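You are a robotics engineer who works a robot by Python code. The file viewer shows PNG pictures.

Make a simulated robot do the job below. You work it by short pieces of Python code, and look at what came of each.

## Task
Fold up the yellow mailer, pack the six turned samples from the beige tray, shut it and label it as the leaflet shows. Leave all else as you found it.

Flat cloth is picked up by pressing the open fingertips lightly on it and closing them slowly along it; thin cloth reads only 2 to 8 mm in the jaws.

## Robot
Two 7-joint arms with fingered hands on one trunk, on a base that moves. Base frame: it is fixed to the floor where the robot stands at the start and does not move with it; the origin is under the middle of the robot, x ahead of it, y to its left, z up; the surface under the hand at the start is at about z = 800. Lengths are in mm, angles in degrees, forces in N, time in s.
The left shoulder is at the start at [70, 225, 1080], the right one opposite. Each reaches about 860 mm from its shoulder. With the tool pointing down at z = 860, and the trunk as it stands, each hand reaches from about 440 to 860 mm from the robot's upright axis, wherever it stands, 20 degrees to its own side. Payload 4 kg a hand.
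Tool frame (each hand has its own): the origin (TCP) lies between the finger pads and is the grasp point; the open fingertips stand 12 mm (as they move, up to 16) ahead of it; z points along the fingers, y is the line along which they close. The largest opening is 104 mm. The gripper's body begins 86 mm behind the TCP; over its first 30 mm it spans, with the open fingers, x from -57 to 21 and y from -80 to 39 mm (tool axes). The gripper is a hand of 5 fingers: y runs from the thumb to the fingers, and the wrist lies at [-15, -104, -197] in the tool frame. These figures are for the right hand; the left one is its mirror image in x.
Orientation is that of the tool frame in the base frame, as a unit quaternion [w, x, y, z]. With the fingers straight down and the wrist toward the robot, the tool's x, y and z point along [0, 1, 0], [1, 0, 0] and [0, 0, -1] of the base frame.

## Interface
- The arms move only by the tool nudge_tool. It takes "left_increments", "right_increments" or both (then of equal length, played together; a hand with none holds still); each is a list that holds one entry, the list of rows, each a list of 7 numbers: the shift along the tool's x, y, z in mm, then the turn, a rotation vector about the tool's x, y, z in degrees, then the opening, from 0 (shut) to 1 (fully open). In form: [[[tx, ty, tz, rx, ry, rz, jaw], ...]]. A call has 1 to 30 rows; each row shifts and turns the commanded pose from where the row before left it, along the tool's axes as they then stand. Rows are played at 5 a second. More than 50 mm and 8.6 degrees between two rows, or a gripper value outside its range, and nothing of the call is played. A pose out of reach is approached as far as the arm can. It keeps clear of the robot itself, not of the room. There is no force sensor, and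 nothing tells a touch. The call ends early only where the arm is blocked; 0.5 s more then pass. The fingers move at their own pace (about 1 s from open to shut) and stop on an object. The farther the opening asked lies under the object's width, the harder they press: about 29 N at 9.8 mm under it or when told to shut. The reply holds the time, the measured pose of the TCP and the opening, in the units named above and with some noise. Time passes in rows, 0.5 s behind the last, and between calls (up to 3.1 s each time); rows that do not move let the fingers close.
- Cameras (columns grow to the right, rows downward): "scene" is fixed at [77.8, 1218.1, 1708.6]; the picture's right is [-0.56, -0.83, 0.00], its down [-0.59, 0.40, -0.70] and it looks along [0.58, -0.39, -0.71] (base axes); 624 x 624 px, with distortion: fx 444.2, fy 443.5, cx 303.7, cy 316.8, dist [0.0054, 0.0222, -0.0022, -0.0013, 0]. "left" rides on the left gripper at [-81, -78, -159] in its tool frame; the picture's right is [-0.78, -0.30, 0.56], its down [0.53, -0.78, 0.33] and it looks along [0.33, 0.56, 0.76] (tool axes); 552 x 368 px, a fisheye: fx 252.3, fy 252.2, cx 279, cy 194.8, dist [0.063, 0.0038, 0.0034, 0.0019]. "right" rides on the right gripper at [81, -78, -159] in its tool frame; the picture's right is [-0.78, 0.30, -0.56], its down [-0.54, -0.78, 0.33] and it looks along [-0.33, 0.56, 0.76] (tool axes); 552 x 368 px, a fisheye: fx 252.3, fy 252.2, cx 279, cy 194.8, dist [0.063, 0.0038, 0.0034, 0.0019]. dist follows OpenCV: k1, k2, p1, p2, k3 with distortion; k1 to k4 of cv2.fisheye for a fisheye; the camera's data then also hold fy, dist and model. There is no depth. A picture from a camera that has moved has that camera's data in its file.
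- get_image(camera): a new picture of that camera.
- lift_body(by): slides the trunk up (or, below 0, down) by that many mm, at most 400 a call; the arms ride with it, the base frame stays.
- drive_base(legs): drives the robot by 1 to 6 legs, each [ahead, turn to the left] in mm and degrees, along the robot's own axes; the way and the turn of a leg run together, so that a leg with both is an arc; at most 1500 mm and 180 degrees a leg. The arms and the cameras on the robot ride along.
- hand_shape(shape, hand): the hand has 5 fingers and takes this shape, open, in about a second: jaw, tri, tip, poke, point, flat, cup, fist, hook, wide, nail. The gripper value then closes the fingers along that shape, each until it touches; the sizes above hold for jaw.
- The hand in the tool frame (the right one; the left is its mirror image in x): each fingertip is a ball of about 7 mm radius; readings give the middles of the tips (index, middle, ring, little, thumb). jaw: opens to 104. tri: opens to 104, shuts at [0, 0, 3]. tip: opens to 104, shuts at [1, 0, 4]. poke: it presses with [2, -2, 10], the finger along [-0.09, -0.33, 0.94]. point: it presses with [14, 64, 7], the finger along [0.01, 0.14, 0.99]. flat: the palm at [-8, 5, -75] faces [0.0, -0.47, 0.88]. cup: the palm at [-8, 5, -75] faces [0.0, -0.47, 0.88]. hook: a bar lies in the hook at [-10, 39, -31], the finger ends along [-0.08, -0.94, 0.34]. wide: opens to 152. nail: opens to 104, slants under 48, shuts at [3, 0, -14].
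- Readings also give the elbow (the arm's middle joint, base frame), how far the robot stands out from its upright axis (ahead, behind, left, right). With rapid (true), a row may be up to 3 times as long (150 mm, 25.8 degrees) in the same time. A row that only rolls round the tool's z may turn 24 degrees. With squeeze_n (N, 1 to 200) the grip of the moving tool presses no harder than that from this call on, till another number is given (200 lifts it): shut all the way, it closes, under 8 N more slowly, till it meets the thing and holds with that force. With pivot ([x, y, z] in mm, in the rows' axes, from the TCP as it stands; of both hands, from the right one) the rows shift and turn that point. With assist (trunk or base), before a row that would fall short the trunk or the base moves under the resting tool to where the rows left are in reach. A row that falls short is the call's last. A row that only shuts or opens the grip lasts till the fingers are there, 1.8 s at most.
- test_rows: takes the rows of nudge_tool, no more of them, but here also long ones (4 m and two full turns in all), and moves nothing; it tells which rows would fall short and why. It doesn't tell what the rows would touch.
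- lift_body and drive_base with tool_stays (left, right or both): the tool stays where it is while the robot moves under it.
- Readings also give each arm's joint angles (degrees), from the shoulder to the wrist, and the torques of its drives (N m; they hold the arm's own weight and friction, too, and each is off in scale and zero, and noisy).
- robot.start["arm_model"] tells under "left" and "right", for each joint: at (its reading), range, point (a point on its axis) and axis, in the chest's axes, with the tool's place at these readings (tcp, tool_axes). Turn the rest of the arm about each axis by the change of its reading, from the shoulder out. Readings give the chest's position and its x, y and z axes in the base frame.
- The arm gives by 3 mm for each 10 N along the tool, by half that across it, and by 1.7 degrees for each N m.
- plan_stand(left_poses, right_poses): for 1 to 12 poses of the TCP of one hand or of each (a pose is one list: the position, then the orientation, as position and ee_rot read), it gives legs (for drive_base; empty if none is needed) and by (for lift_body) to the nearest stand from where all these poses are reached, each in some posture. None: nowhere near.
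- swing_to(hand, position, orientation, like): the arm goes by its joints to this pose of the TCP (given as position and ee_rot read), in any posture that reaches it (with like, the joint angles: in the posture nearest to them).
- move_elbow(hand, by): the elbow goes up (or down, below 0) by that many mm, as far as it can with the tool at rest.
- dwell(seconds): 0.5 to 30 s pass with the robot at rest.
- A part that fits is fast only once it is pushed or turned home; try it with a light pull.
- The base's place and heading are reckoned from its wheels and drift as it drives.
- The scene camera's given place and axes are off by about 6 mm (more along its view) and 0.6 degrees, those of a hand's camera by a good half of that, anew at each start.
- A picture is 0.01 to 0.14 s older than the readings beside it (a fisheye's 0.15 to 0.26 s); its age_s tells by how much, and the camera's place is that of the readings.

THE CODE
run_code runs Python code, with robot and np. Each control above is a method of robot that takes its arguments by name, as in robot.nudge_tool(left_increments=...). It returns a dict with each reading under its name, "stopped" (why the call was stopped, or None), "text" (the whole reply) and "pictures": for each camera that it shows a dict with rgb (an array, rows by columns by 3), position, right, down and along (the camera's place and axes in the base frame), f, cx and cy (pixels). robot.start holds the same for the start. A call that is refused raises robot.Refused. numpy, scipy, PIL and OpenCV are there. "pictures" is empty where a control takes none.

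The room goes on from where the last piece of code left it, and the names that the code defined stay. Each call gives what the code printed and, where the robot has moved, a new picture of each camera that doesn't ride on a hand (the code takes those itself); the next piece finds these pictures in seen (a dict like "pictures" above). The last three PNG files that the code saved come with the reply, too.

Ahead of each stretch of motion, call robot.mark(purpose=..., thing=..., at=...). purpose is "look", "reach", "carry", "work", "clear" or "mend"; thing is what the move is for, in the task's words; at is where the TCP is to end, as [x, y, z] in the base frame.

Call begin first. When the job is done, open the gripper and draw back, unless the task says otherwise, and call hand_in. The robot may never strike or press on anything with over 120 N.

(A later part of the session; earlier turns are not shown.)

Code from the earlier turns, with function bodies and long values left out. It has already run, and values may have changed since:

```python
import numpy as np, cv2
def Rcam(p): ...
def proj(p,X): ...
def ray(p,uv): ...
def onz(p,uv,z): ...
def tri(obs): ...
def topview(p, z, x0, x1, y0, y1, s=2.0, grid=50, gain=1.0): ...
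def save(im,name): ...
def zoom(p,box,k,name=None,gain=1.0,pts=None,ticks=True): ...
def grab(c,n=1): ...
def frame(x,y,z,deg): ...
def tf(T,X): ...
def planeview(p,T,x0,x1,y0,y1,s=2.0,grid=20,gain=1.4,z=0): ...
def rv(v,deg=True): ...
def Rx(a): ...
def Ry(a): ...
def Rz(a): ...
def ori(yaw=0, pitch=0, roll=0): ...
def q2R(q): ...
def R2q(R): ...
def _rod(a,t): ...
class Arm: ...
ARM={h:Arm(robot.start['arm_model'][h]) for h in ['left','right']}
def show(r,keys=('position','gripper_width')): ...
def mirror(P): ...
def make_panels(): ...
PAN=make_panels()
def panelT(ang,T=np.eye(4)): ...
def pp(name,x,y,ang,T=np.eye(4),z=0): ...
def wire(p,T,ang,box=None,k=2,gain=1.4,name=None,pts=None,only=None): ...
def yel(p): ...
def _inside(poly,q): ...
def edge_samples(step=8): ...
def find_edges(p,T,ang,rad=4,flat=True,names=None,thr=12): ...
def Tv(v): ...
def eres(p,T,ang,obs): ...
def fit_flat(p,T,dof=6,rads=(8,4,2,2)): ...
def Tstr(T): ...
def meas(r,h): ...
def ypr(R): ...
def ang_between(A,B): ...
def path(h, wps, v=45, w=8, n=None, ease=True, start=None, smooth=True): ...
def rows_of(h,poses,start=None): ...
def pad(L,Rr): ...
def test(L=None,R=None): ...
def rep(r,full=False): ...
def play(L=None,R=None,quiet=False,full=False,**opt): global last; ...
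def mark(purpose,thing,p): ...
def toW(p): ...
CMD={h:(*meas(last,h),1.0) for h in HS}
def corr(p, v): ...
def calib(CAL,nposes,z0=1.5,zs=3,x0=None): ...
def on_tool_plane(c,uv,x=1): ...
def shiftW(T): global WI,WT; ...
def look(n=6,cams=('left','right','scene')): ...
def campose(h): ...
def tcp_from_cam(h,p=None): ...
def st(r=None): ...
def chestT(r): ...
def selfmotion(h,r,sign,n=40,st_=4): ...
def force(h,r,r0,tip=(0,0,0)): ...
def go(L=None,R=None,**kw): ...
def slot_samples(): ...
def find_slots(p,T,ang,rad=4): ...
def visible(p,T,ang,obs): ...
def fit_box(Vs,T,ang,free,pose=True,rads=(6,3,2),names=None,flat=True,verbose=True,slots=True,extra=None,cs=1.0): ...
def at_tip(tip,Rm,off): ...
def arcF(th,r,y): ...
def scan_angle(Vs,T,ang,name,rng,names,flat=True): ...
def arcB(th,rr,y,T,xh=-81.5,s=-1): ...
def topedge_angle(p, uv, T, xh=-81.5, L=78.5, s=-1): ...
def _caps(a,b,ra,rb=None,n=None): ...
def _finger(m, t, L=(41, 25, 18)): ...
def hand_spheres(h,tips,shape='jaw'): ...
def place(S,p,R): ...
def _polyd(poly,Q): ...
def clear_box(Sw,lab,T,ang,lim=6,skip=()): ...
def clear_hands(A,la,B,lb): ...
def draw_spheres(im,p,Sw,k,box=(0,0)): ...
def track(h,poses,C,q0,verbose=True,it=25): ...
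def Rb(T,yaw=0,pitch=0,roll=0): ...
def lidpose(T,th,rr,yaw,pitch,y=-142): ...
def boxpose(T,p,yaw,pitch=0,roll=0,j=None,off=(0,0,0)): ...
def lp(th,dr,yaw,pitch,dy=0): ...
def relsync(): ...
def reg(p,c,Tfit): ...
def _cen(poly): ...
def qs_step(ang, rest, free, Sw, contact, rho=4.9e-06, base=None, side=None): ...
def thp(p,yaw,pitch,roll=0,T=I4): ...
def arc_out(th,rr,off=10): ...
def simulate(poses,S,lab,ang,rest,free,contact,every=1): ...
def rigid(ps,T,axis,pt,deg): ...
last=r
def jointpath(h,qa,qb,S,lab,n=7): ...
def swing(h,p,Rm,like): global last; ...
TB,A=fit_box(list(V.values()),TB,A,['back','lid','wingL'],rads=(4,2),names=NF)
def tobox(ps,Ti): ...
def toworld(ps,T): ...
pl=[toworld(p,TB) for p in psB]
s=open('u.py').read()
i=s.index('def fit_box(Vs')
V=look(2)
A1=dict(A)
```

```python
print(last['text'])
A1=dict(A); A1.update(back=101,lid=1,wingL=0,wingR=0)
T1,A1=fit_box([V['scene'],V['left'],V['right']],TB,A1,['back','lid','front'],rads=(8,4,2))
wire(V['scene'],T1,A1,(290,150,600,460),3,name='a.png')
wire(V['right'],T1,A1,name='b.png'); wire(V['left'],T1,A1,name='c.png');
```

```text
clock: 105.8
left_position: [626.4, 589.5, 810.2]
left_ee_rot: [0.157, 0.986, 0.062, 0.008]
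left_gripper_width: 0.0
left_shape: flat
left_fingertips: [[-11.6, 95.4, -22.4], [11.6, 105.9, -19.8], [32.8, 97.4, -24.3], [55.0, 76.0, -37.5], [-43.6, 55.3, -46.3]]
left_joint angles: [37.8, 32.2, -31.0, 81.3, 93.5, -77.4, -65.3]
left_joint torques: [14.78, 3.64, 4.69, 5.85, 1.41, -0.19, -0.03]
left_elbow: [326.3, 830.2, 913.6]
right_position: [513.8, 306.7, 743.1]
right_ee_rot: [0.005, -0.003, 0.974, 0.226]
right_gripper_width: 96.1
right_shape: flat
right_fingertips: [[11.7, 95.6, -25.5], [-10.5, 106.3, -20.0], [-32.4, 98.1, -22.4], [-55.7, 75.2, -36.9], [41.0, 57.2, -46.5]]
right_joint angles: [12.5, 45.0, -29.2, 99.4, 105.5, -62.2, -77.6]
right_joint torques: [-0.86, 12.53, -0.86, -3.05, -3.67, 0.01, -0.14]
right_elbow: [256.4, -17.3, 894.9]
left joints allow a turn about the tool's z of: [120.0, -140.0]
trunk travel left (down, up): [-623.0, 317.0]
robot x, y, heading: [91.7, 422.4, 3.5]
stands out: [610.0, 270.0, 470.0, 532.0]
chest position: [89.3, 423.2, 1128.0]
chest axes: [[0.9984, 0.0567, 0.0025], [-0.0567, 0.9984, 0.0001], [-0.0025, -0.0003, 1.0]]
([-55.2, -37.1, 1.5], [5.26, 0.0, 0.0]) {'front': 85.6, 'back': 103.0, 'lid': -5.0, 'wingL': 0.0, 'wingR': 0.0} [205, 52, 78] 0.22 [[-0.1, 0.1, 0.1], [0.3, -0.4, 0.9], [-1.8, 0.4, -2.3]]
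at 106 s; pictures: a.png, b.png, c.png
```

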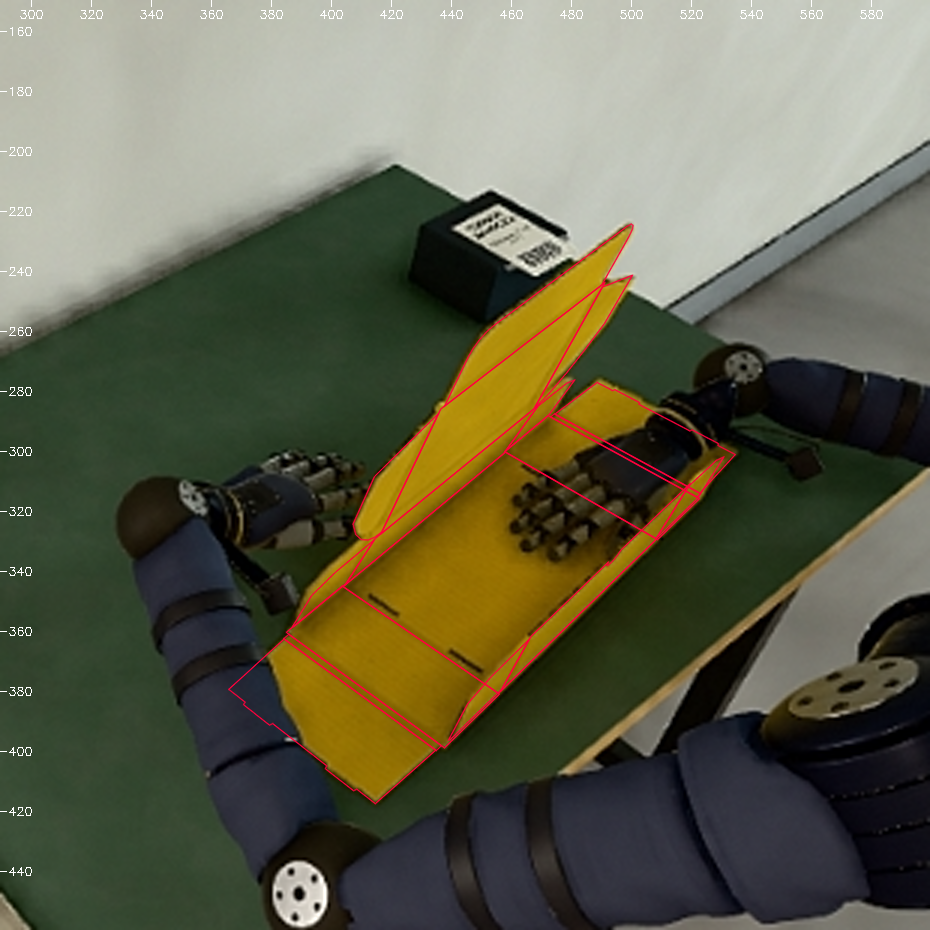

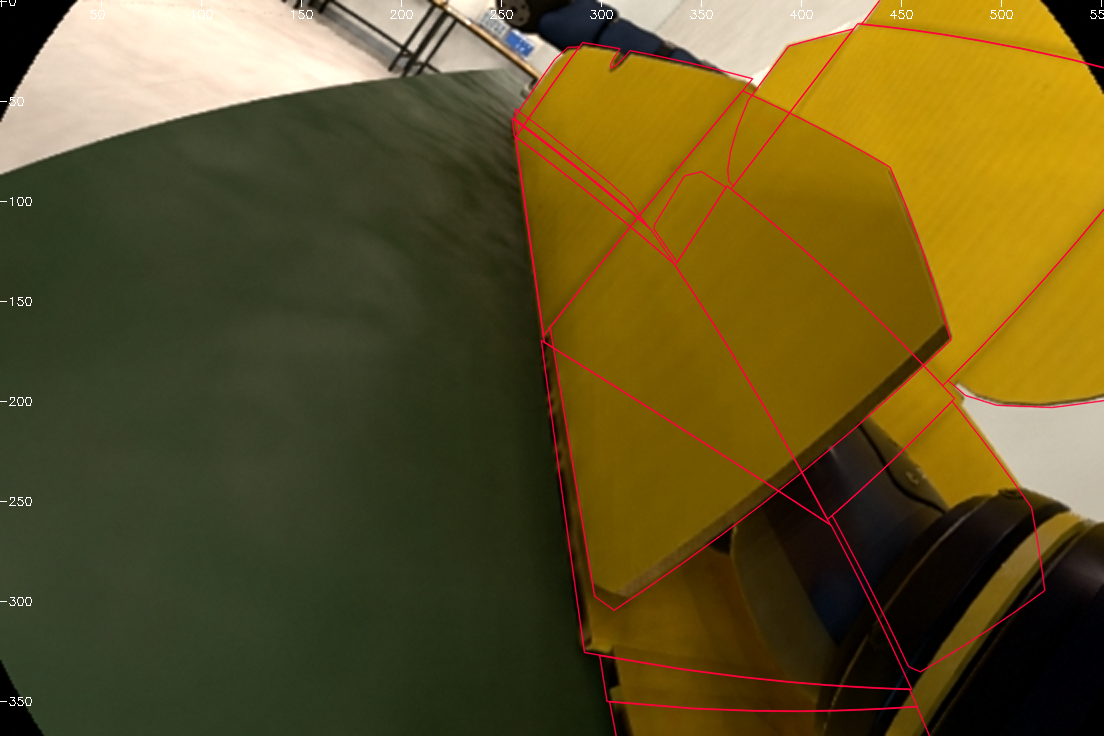

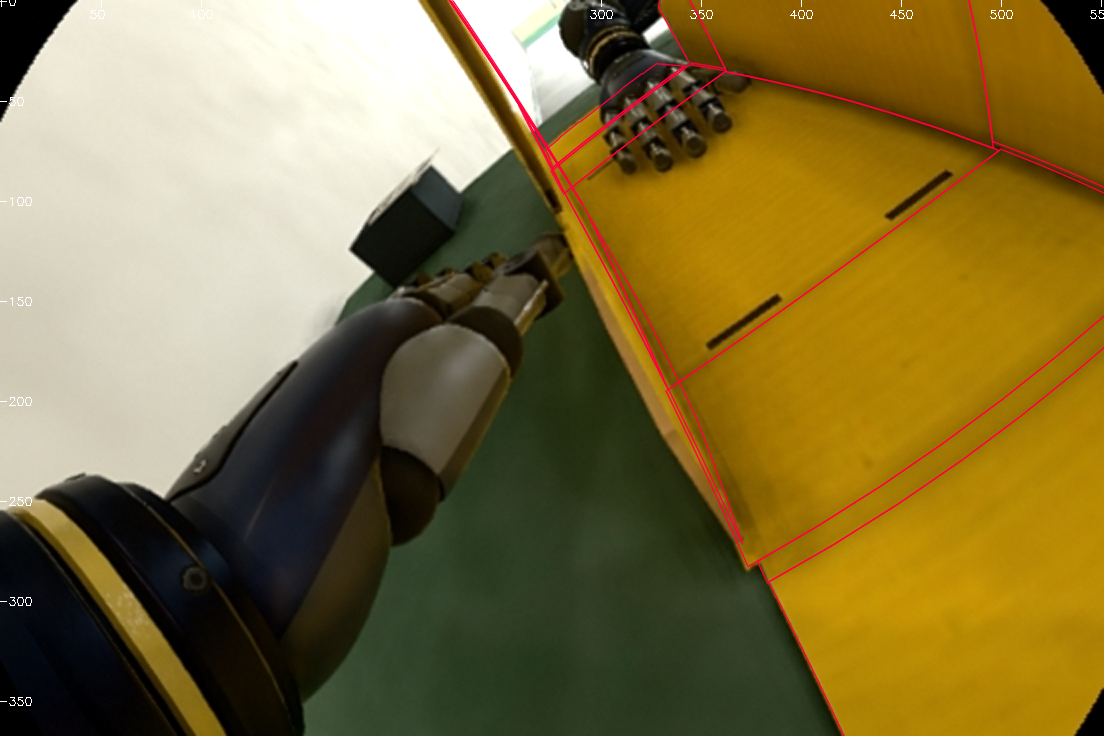

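```python
TB=T1; A=dict(A1)
BI=np.linalg.inv(TB)
def tipsW(r,h):
    p,R=meas(r,h); return p+np.array(r[h+'_fingertips'])@R.T
tw=tf(BI,tipsW(last,'left')); print(np.round(tw,1))
th_t=np.array(last['left_fingertips'][4])
dev=meas(last,'left')[0]-CMD['left'][0]
def wang(q,r=7+2.8):
    d=np.array([q[0]-81.5,q[2]]); R=np.hypot(*d); return round(np.degrees(np.arctan2(d[1],d[0])+np.arcsin(r/R)),1),round(R,1)
print(wang(tw[4]))
for p in pl[14:]:
    q=tf(BI,p[0]+p[1]@th_t); q2=tf(BI,p[0]+dev+p[1]@th_t); print(np.round(q,1),wang(q),wang(q2))
print(np.round(tf(BI,tipsW(last,'right')),1))
```

```text
[[113.4  66.4  59.6]
 [136.1  54.7  60.3]
 [157.7  63.3  61.9]
 [180.9  86.8  67.7]
 [ 83.3 113.2  70. ]]
(np.float64(96.5), np.float64(70.1))
[ 83.8 112.5  64.3] (np.float64(96.7), np.float64(64.3)) (np.float64(96.8), np.float64(69.9))
[ 73.9 112.7  63.8] (np.float64(105.5), np.float64(64.2)) (np.float64(104.9), np.float64(69.8))
[ 64.1 112.3  63.1] (np.float64(114.0), np.float64(65.4)) (np.float64(112.7), np.float64(71.0))
[ 54.7 112.2  59.8] (np.float64(122.8), np.float64(65.5)) (np.float64(120.8), np.float64(70.9))
[ 48.  112.2  56.7] (np.float64(129.2), np.float64(65.9)) (np.float64(126.8), np.float64(71.1))
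[ 45.  112.1  54.9] (np.float64(132.2), np.float64(66.0)) (np.float64(129.6), np.float64(71.1))
[[-29.7 -35.1   6.5]
 [ -5.9 -26.8   6.5]
 [ 14.4 -38.7   5.3]
 [ 33.  -69.    8.5]
 [-65.7 -73.5   8.1]]
at 106 s; pictures: none, as the robot has not moved
```

```python
pl2=[(p[0]+[0,0,-min(4,1.5*(i+1))],p[1],p[2]) for i,p in enumerate(pl[15:])]
r=play(pl2,None)
V=look(2)
tw=tf(BI,tipsW(last,'left')); print(np.round(tw,1),wang(tw[4]))
A1=dict(A); A1.update(back=130,lid=1,wingL=0,wingR=0)
T1,A1=fit_box([V['scene'],V['left'],V['right']],TB,A1,['back','lid','front'],rads=(8,4,2))
wire(V['scene'],T1,A1,(290,150,600,460),3,name='a.png')
wire(V['right'],T1,A1,name='b.png'); wire(V['left'],T1,A1,name='c.png');
```

```text
t=107.3 stopped=None
 l p=[ 20.2 120.1  -2.3] dev=[-0.6 -1.1  5. ] ypr=[-86.9  16.6  -0.2] dang=0.7 w=0.0 el=[-251.  400.  107.] q=[ 32.  36. -31.  91.  92. -75. -61.]
 r p=[ -74.4 -150.6  -57.6] dev=[-0.2  2.  16.6] ypr=[86.2 26.1 -0.7] dang=4.2 w=96.1 el=[-355. -455.   96.] q=[ 13.  45. -29.  99. 106. -62. -78.]
[[ 75.3  66.1  44.1]
 [ 97.7  53.4  45.4]
 [119.2  62.   47.2]
 [142.3  85.5  53.7]
 [ 47.9 110.6  58.6]] (np.float64(128.2), np.float64(67.5))
([-55.8, -37.6, 1.5], [5.12, 0.0, 0.0]) {'front': 85.4, 'back': 131.3, 'lid': 0.0, 'wingL': 0.0, 'wingR': 0.0} [173, 47, 46] 0.24 [[-0.1, 0.1, 0.0], [0.6, -0.5, 0.8], [0.6, 0.1, -1.1]]
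at 107 s; pictures: scene, a.png, b.png, c.png
```

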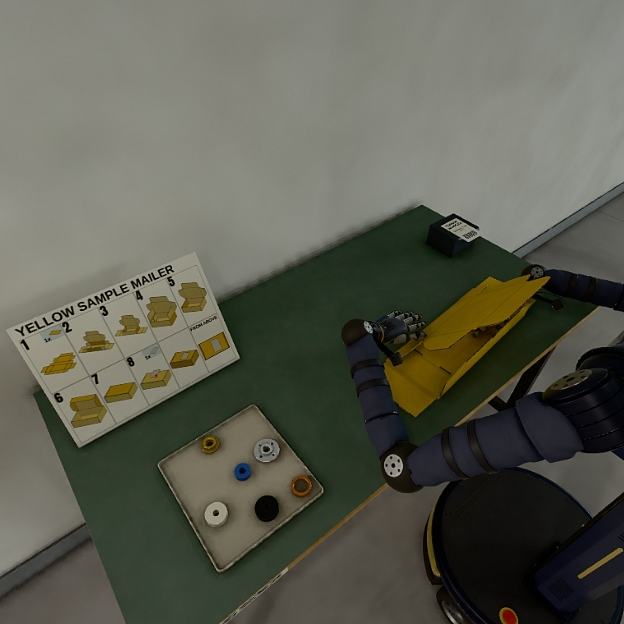

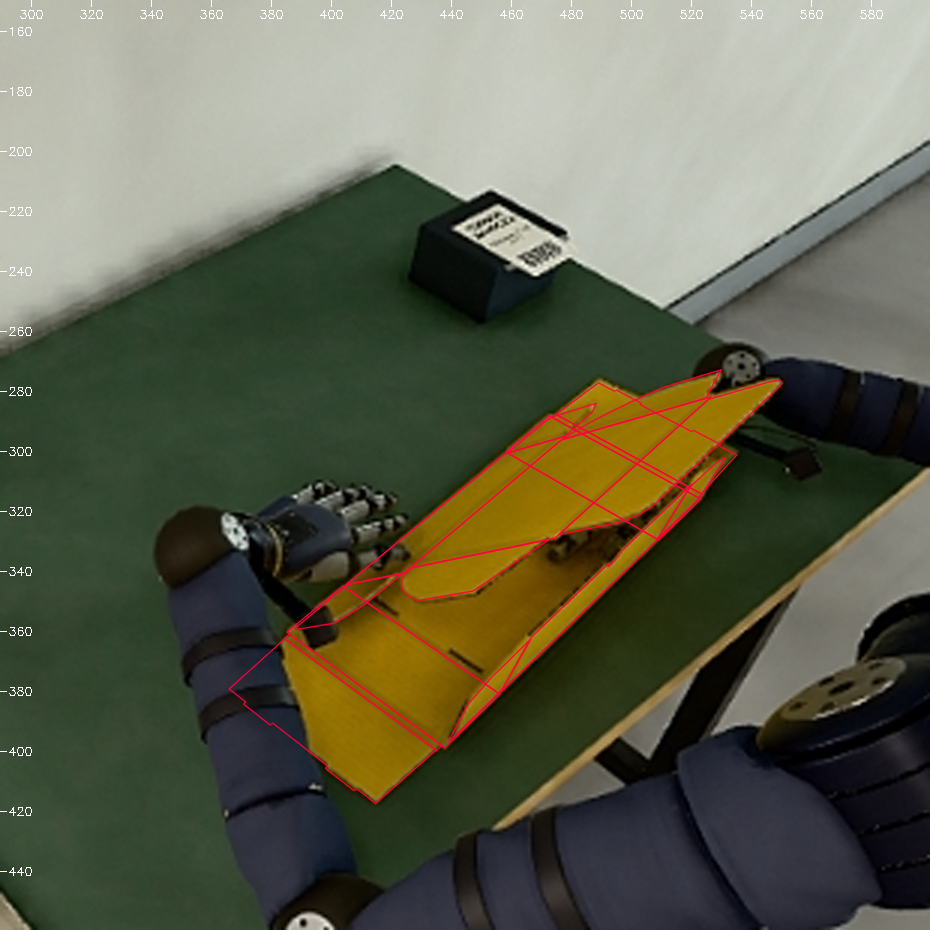

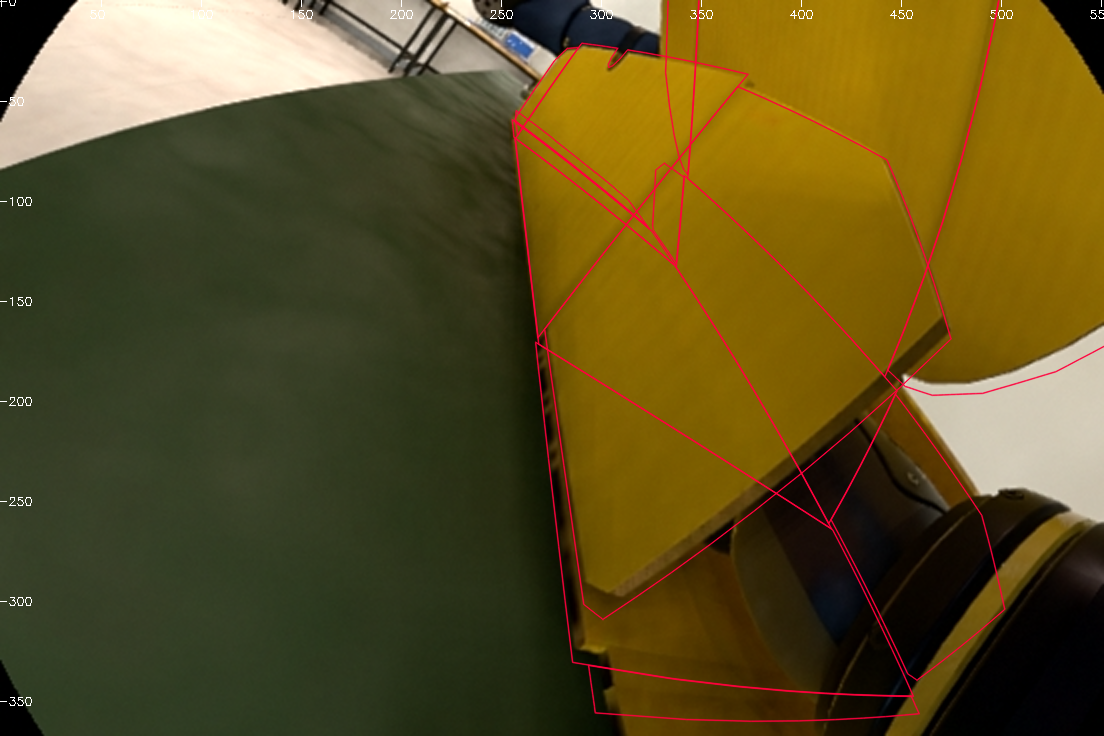

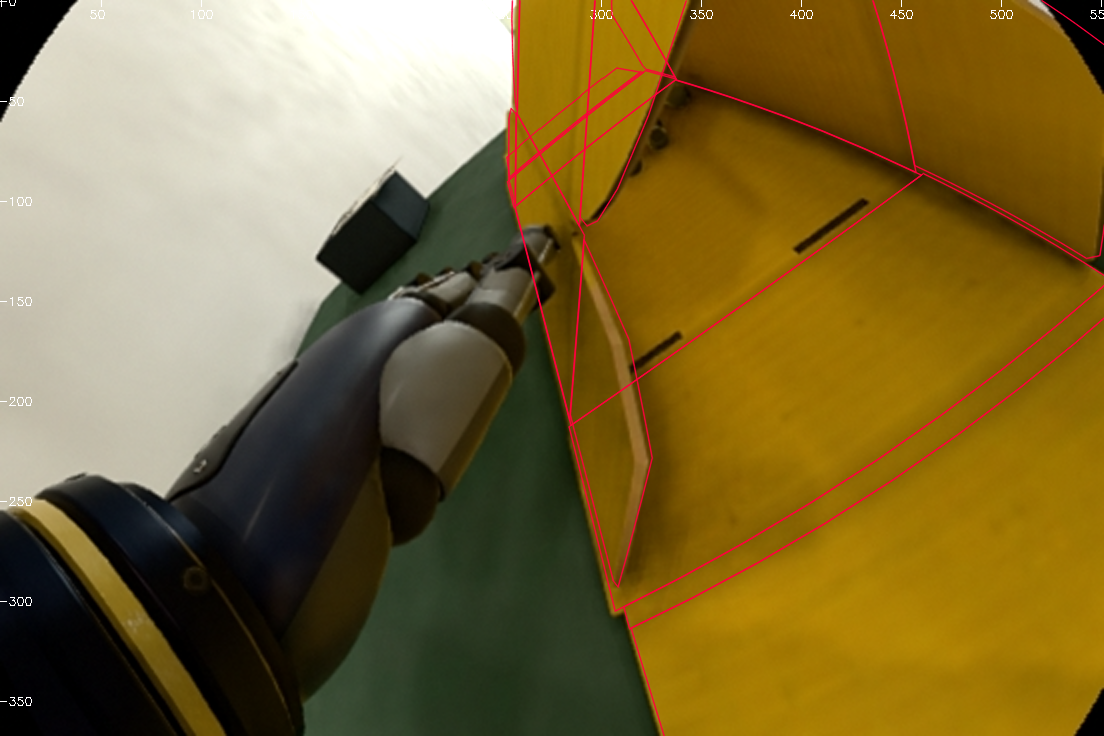

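```python
TB=T1; BI=np.linalg.inv(TB)
SL,lL=hand_spheres('left',last['left_fingertips'],'flat'); TL=np.array(last['left_fingertips'],float)
SRf,lRf=hand_spheres('right',last['right_fingertips'],'flat'); TR=np.array(last['right_fingertips'],float)
A=dict(front=85.5,back=86)
print(ypr(TB[:3,:3].T@CMD['left'][1]), np.round(tf(BI,CMD['left'][0]),1), ARM['left'].rng)
def earpose(ear,th,yaw,pitch,rm,zm,S,lab,tip,ang,roll=0):
    # hand pose (box frame) that holds the ear at th; tip (tool point) lies at rm along the ear, height zm
    a=dict(ang); a[ear]=th; M=panelT(a)[ear]; sx=1 if ear[1]=='b' else -1; sy=1 if ear[2]=='L' else -1
    R=ori(yaw,pitch,roll); c=tf(M,[sx*(81.5+zm),sy*(126.5+rm),0]); n=-M[:3,2]
    best=None
    for d in np.arange(45,0,-0.25):
        p=c+n*d; p[2]=zm; p=p-R@tip
        Sw=place(S,p,R); q=(Sw[:,:3]-M[:3,3])@M[:3,:3]; dd=np.hypot(_polyd(PAN[ear][3],q[:,:2]),q[:,2]+1.4)-1.4-Sw[:,3]
        if dd.min()<=0:
            i=dd.argmin(); return (p,R,1.0),(str(lab[i]),round(abs(q[i,1])-126.5),round(abs(q[i,0])-81.5)),a
    return None
def toW_(ps,T): return [(tf(T,p),T[:3,:3]@R,j) for p,R,j in ps]
def ikchk(h,psW,q0=None):
    q=np.array(q0 if q0 is not None else last[h+'_joint angles']); C=np.linalg.inv(chestT(last)); out=[]
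    for p,R,j in psW:
        q,e,el=ARM[h].ik(tf(C,p),C[:3,:3]@R,q,it=40); out.append((np.round(q).astype(int).tolist(),round(e,1)))
    return out
import inspect
print(np.round(chestT(last),2))
E=[]
for th,yaw,rm in [(0,-88,42),(20,-88,44),(40,-86,48),(60,-84,52),(80,-80,55),(100,-76,57),(120,-72,58),(142,-68,60)]:
    ps,c,a=earpose('ebL',th,yaw,17,rm,36,SL,lL,TL[1],A); E.append(ps)
    print(th,np.round(ps[0]),c,clear_box(place(SL,ps[0],ps[1]),lL,np.eye(4),a,lim=10,skip=('ebL',)))
for x in ikchk('left',toW_(E,TB)): print(x)
```

```text
[-92.3  16.    0. ] [ 90.6 151.2  -8.8] [[ -66.  170.]
 [ -23.  147.]
 [-147.  147.]
 [   2.  144.]
 [-164.  164.]
 [-115.  115.]
 [-172.  172.]]
[[ 1.0000e+00  2.0000e-02 -0.0000e+00 -4.8912e+02]
 [-2.0000e-02  1.0000e+00  0.0000e+00 -2.1400e+00]
 [ 0.0000e+00 -0.0000e+00  1.0000e+00  3.2800e+02]
 [ 0.0000e+00  0.0000e+00  0.0000e+00  1.0000e+00]]
0 [104. 264. -14.] ('index', 76, 46) {}
20 [ 80. 272. -14.] ('index', 62, 34) {}
40 [ 51. 271. -14.] ('index', 71, 32) {}
60 [ 24. 258. -14.] ('index', 77, 30) {}
80 [  4. 238. -14.] ('middle', 55, 32) {}
100 [ -8. 216. -14.] ('middle', 57, 32) {}
120 [-11. 193. -14.] ('middle', 58, 32) {}
142 [ -9. 171. -14.] ('ring', 37, 36) {}
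([28, 47, -26, 84, 103, -76, -73], np.float64(0.0))
([23, 50, -24, 90, 104, -74, -73], np.float64(0.0))
([15, 53, -19, 97, 104, -71, -69], np.float64(0.0))
([8, 54, -16, 105, 101, -66, -65], np.float64(0.0))
([3, 54, -15, 113, 96, -60, -58], np.float64(0.0))
([1, 55, -16, 118, 90, -54, -49], np.float64(0.0))
([2, 54, -21, 122, 81, -49, -39], np.float64(0.0))
([4, 53, -25, 124, 72, -47, -28], np.float64(0.0))
at 107 s; pictures: none, as the robot has not moved
```

```python
def tobox_(ps,T): 
    I=np.linalg.inv(T); return (tf(I,ps[0]),I[:3,:3]@ps[1],ps[2])
E=[];EA=[]
for th,yaw,rm in [(0,-93,42),(20,-91,42),(40,-88,41),(60,-85,42),(80,-81,50),(100,-77,55),(120,-73,58),(142,-69,60)]:
    ps,c,a=earpose('ebL',th,yaw,17,rm,34,SL,lL,TL[1],A); E.append(ps); EA.append(th); print(th,np.round(ps[0]),c)
R0=ori(-92.5,16.5,0)
def thumbat(q,R=R0): return (np.array(q,float)-R@TL[4],R,1.0)
W0=[thumbat((72,120,60)),thumbat((100,145,60)),thumbat((108,195,54)),(E[0][0]+[14,-4,0],E[0][1],1.0)]
wps=toW_(W0+E,TB)
pl=path('left',wps,v=22,w=6)
print(len(pl))
def simear(pl,T,ang,rest,free,S,lab,contact,others=None,show=True):
    I=np.linalg.inv(T); ang=dict(ang); rest=dict(rest)
    for i,p in enumerate(pl):
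        b=tobox_(p,T); Sw=place(S,b[0],b[1])
        ang,rest,pen=qs_step(ang,rest,free,Sw,contact)
        if show: print(i,np.round(b[0]),{k:round(ang[k]) for k in free},[(n,str(lab[j])) for n,d,j in pen if d<0.3],clear_box(Sw,lab,np.eye(4),ang,lim=6,skip=contact),clear_hands(place(S,p[0],p[1]),lab,*others) if others else '')
    return ang,rest
RO=(place(SRf,*meas(last,'right')),lRf)
simear(pl,TB,dict(front=85.5,back=128),dict(back=86),['back','ebL'],SL,lL,['back','ebL'],RO)
test(pl,None);
```

```text
0 [109. 264. -16.] ('index', 72, 41)
20 [ 84. 271. -16.] ('index', 61, 32)
40 [ 58. 266. -16.] ('index', 64, 30)
60 [ 34. 253. -16.] ('index', 67, 29)
80 [ 10. 237. -16.] ('middle', 50, 31)
100 [ -5. 217. -16.] ('middle', 55, 30)
120 [-10. 194. -16.] ('middle', 58, 30)
142 [ -8. 172. -16.] ('ring', 37, 34)
18
0 [ 98. 153.  -6.] {'back': 123, 'ebL': 0} [('back', 'thumb')] {} (120, 'index', 'ring')
1 [112. 158.  -2.] {'back': 109, 'ebL': 0} [('back', 'thumb')] {} (133, 'index', 'ring')
2 [131. 170.  -2.] {'back': 92, 'ebL': 1} [('ebL', 'thumb')] {} (154, 'index', 'ring')
3 [143. 187.  -2.] {'back': 85, 'ebL': 0} [] {} (173, 'index', 'ring')
4 [147. 208.  -4.] {'back': 85, 'ebL': 0} [] {} (192, 'index', 'ring')
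5 [150. 230.  -7.] {'back': 85, 'ebL': 0} [] {} (211, 'index', 'ring')
6 [143. 247. -12.] {'back': 85, 'ebL': 0} [] {} (221, 'index', 'middle')
7 [124. 260. -16.] {'back': 85, 'ebL': 0} [] {} (222, 'index', 'middle')
8 [103. 266. -16.] {'back': 86, 'ebL': 5} [('ebL', 'index')] {} (217, 'middle', 'middle')
9 [ 83. 271. -16.] {'back': 89, 'ebL': 20} [('ebL', 'index')] {} (213, 'middle', 'middle')
10 [ 61. 267. -16.] {'back': 89, 'ebL': 36} [('ebL', 'index')] {} (203, 'middle', 'middle')
11 [ 42. 258. -16.] {'back': 88, 'ebL': 53} [('ebL', 'index')] {} (190, 'middle', 'middle')
12 [ 24. 247. -16.] {'back': 87, 'ebL': 67} [('ebL', 'index')] {} (176, 'middle', 'middle')
13 [  7. 234. -16.] {'back': 86, 'ebL': 83} [('ebL', 'middle')] {} (162, 'middle', 'middle')
14 [ -5. 216. -16.] {'back': 84, 'ebL': 100} [('ebL', 'middle')] {} (145, 'middle', 'middle')
15 [-10. 195. -16.] {'back': 82, 'ebL': 118} [('ebL', 'middle')] {} (128, 'middle', 'middle')
16 [ -9. 179. -16.] {'back': 81, 'ebL': 131} [('ebL', 'middle')] {} (114, 'index', 'middle')
17 [ -8. 172. -16.] {'back': 78, 'ebL': 137} [('ebL', 'ring')] {} (107, 'index', 'middle')
every row is in reach
left fingertips at the last pose, as now bent (base frame): [[520.0, 510.0, 836.0], [545.0, 511.0, 838.0], [559.0, 531.0, 839.0], [566.0, 562.0, 845.0], [473.0, 533.0, 850.0]]
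at 107 s; pictures: scene
```

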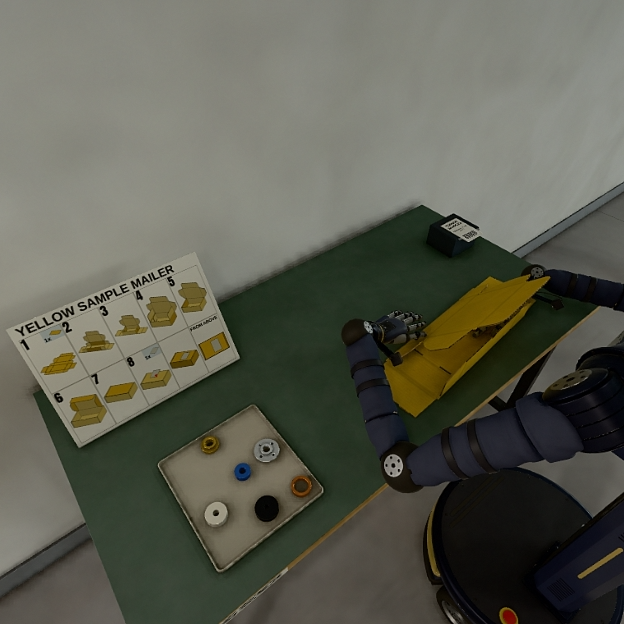

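```python
pl=path('left',toW_(W0[:3],TB),v=20,w=6); print(len(pl))
mark('reach','yellow mailer: back left ear',pl[-1][0])
r=play(pl,None)
V=look(2)
A1=dict(A); A1.update(back=86,lid=0,wingL=0,wingR=0)
T1,A1=fit_box([V['scene'],V['left'],V['right']],TB,A1,['back','lid','front','ebL','wingL'],rads=(8,4,2))
wire(V['scene'],T1,A1,(290,150,600,460),3,name='a.png')
wire(V['right'],T1,A1,name='b.png'); wire(V['left'],T1,A1,name='c.png');
```

```text
8
t=110.1 stopped=None
 l p=[ 70.2 209.3  -6.3] dev=[-2.5  0.6  0.4] ypr=[-87.5  16.4  -0. ] dang=0.2 w=0.0 el=[-226.  408.  128.] q=[ 39.  37. -28.  71.  97. -84. -76.]
 r p=[ -74.2 -150.4  -57.6] dev=[ 0.   2.2 16.6] ypr=[86.2 26.2 -0.7] dang=4.3 w=96.1 el=[-355. -455.   96.] q=[ 13.  45. -29.  99. 106. -62. -78.]
([-55.9, -37.9, 1.5], [5.07, 0.0, 0.0]) {'front': 86.2, 'back': 84.7, 'lid': 1.5, 'wingL': 3.6, 'wingR': 0.0, 'ebL': -1.6} [235, 102, 85] 0.23 [[-0.1, 0.0, 0.0], [0.2, -1.5, -1.3], [1.0, -0.0, -1.5]]
at 110 s; pictures: scene, a.png, b.png, c.png
```

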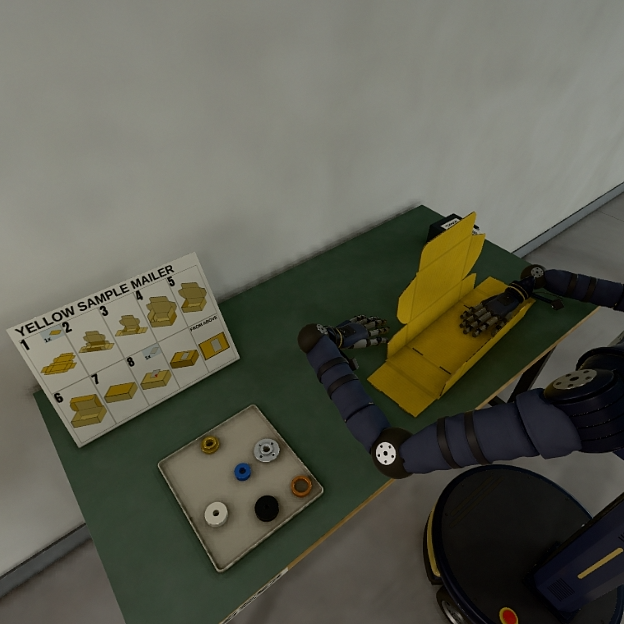

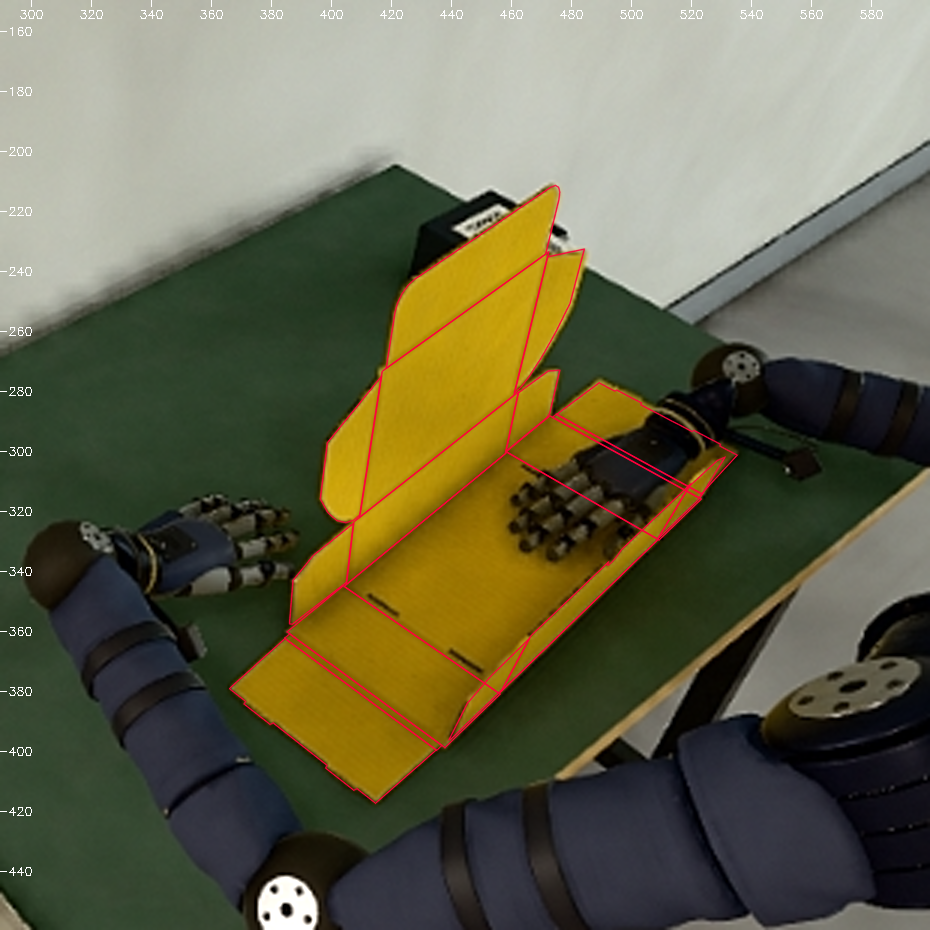

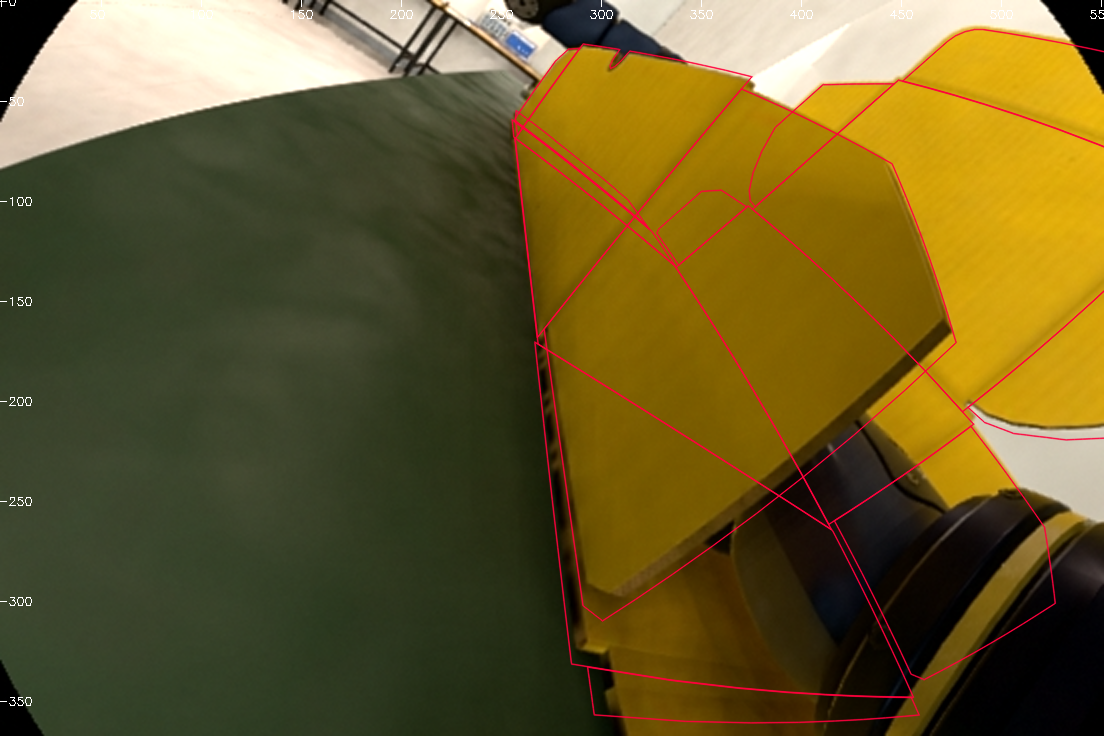

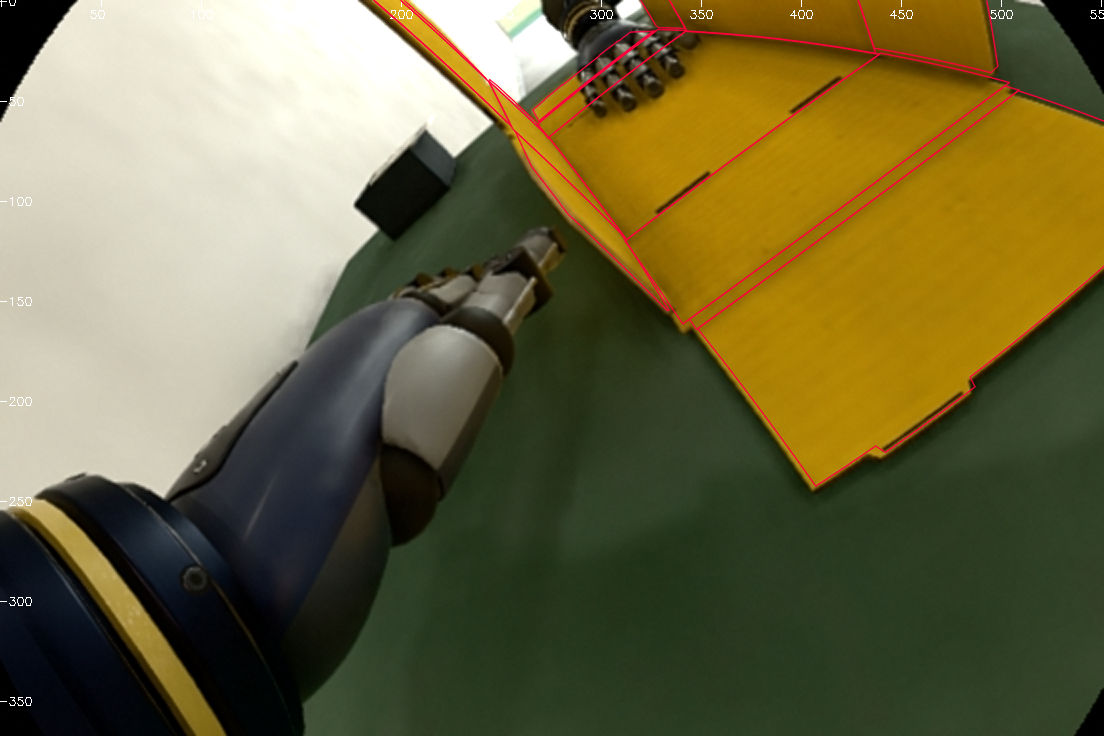

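```python
TB=T1; BI=np.linalg.inv(TB); A=dict(front=86,back=85.3,lid=0.5,wingL=3)
pl=path('left',toW_(W0[3:]+E,TB),v=20,w=6); print(len(pl))
t=test(pl,None)
if 'every row is in reach' in t['text']:
    mark('work','yellow mailer: back left ear',pl[-1][0])
    r=play(pl,None)
V=look(2)
A1=dict(A); A1.update(back=80,ebL=135)
T1,A1=fit_box([V['scene'],V['left'],V['right']],TB,A1,['back','lid','front','ebL','wingL'],rads=(8,4,2))
wire(V['scene'],T1,A1,(330,200,560,430),4,name='a.png')
wire(V['left'],T1,A1,name='c.png');
```

```text
14
every row is in reach
left fingertips at the last pose, as now bent (base frame): [[520.0, 510.0, 835.0], [545.0, 511.0, 837.0], [559.0, 531.0, 838.0], [566.0, 563.0, 845.0], [474.0, 533.0, 849.0]]
t=113.4 stopped=None
 l p=[-81.3 133.9 -12.1] dev=[-2.4  1.3  2.3] ypr=[-63.9  17.3   0.1] dang=0.3 w=0.0 el=[-383.  466.  106.] q=[  2.  49. -21. 124.  72. -51. -32.]
 r p=[ -74.5 -150.6  -57.9] dev=[-0.3  2.  16.3] ypr=[85.9 26.2 -0.9] dang=4.3 w=96.1 el=[-354. -458.   94.] q=[ 12.  45. -29.  99. 106. -62. -78.]
([-55.4, -37.1, 1.5], [5.23, 0.0, 0.0]) {'front': 85.6, 'back': 82.2, 'lid': -0.5, 'wingL': 2.8, 'ebL': 135.0} [195, 99, 89] 0.23 [[-0.0, 0.1, 0.1], [-1.7, 1.2, -1.4], [-0.2, 0.4, -3.4]]
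at 113 s; pictures: scene, a.png, c.png
```

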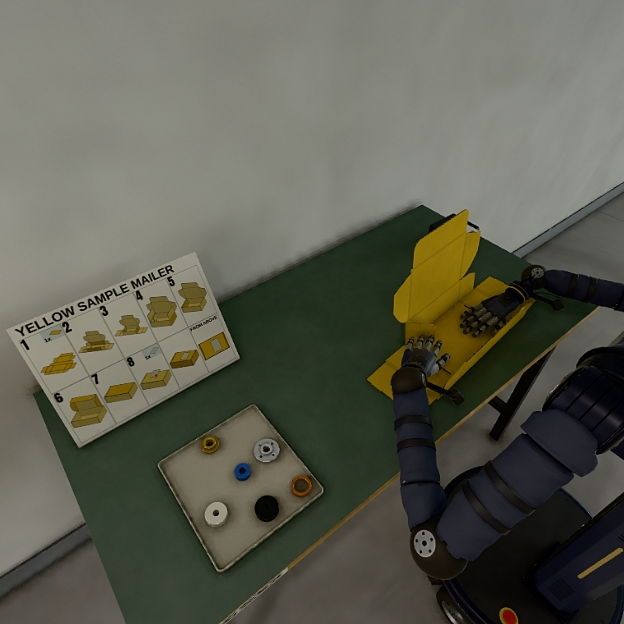

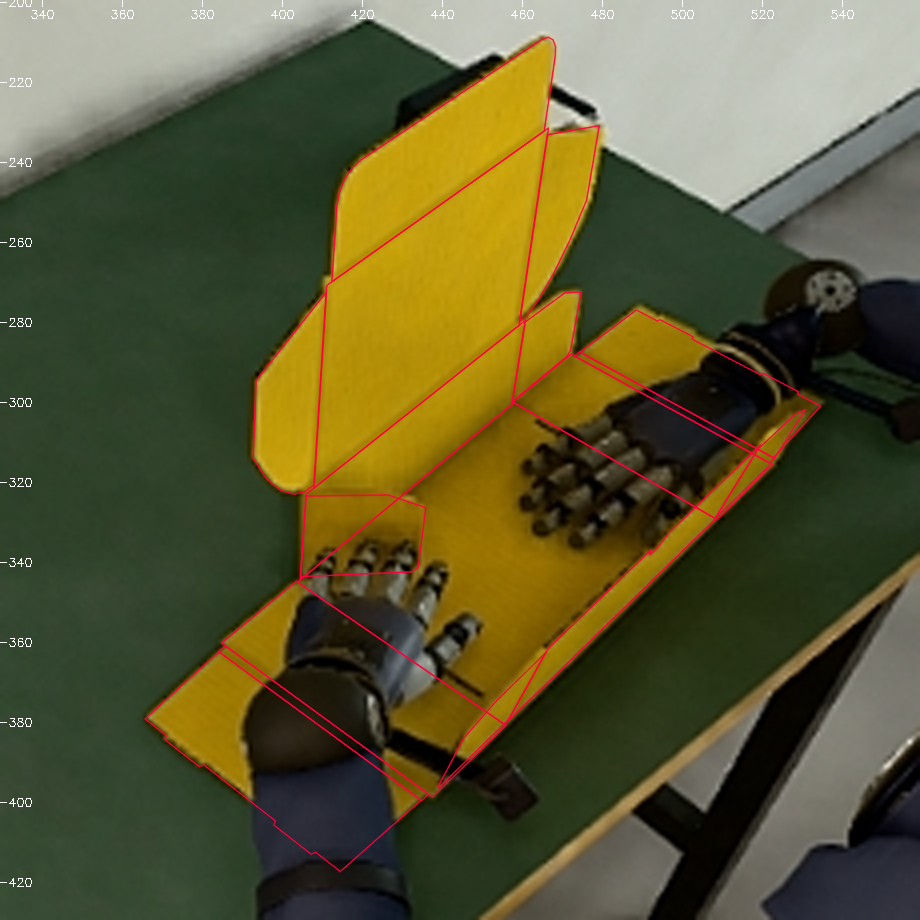

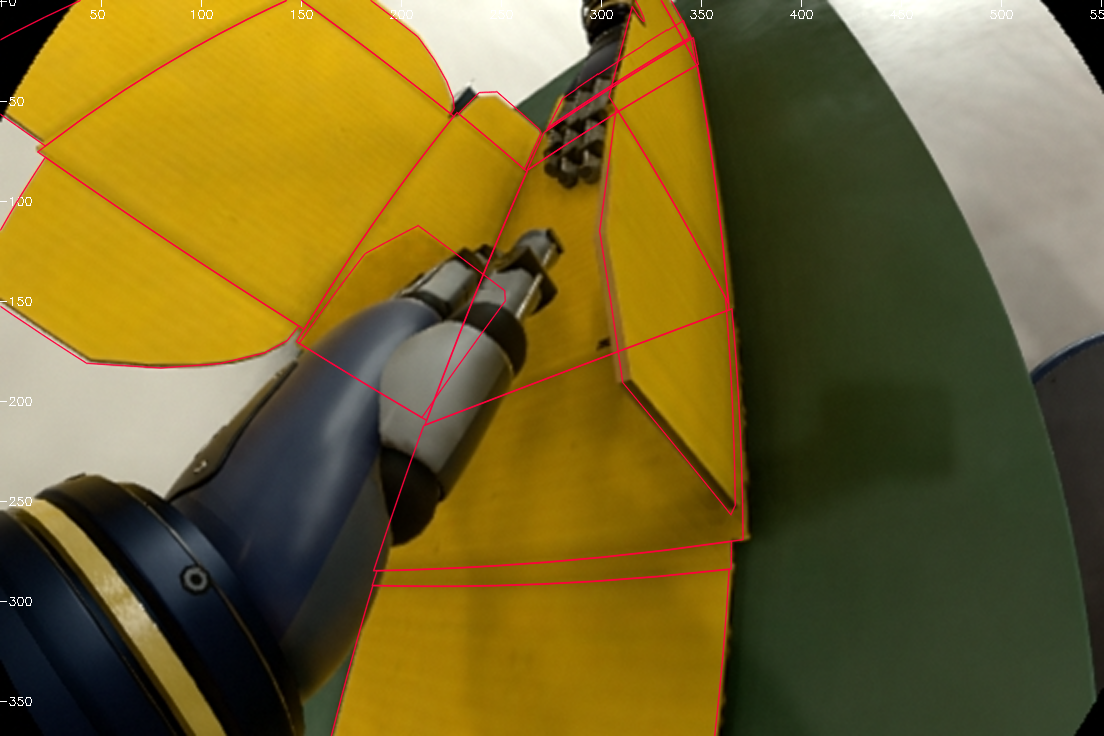

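```python
def stretch(p,box,k,name,lo=2,hi=99.5,ch=0):
    a=np.asarray(p['rgb'],np.float32)[box[1]:box[3],box[0]:box[2]]
    g=a[...,0]+a[...,1]; m=(a[...,0]-a[...,2])>40
    l,h=np.percentile(g[m],[lo,hi]); g=np.clip((g-l)/(h-l),0,1)*255
    im=cv2.resize(g,None,fx=k,fy=k,interpolation=cv2.INTER_CUBIC); im=np.clip(np.dstack([im]*3),0,255).astype(np.uint8).copy()
    return im
def outl(im,p,T,ang,n,box,k,col=(255,0,60)):
    Q=np.array(PAN[n][3]+[PAN[n][3][0]],float); L=[a+(b-a)*t for a,b in zip(Q[:-1],Q[1:]) for t in np.linspace(0,1,8,endpoint=False)]
    uv=(proj(p,tf(panelT(ang,T)[n],np.c_[np.array(L),np.zeros(len(L))]))-box[:2]+.5)*k
    cv2.polylines(im,[np.round(uv*8).astype(np.int32)],True,col,1,cv2.LINE_AA,3); return im
def avg(cam,n=8):
    P=[robot.get_image(camera=cam)['pictures'][cam] for i in range(n)]
    return np.mean([np.asarray(p['rgb'],np.float32) for p in P],0)
bx=(390,300,460,360); im=stretch(V['scene'],bx,8,None,lo=15)
bx2=(140,80,290,190); im2=stretch(V['left'],bx2,5,None,lo=15)
save(np.hstack([im,outl(im.copy(),V['scene'],T1,A1,'ebL',bx,8)]),'a.png')
save(np.hstack([im2,outl(im2.copy(),V['left'],T1,A1,'ebL',bx2,5)]),'b.png')
b=tobox_((*meas(last,'left'),1),T1); Sn,_=hand_spheres('left',last['left_fingertips'],'flat')
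print(qs_step(dict(A1,ebL=130),dict(ebL=85),['ebL'],place(Sn,b[0],b[1]),['ebL']))
```

```text
({'front': np.float64(85.57693530206514), 'back': np.float64(82.2308344208823), 'lid': np.float64(-0.46847980733819367), 'wingL': np.float64(2.8224482885287214), 'ebL': np.float64(135.32149109890983)}, {'ebL': np.float64(91.65719287912786)}, [('ebL', np.float64(-0.20248117459341586), 87)])
at 113 s; pictures: a.png, b.png
```

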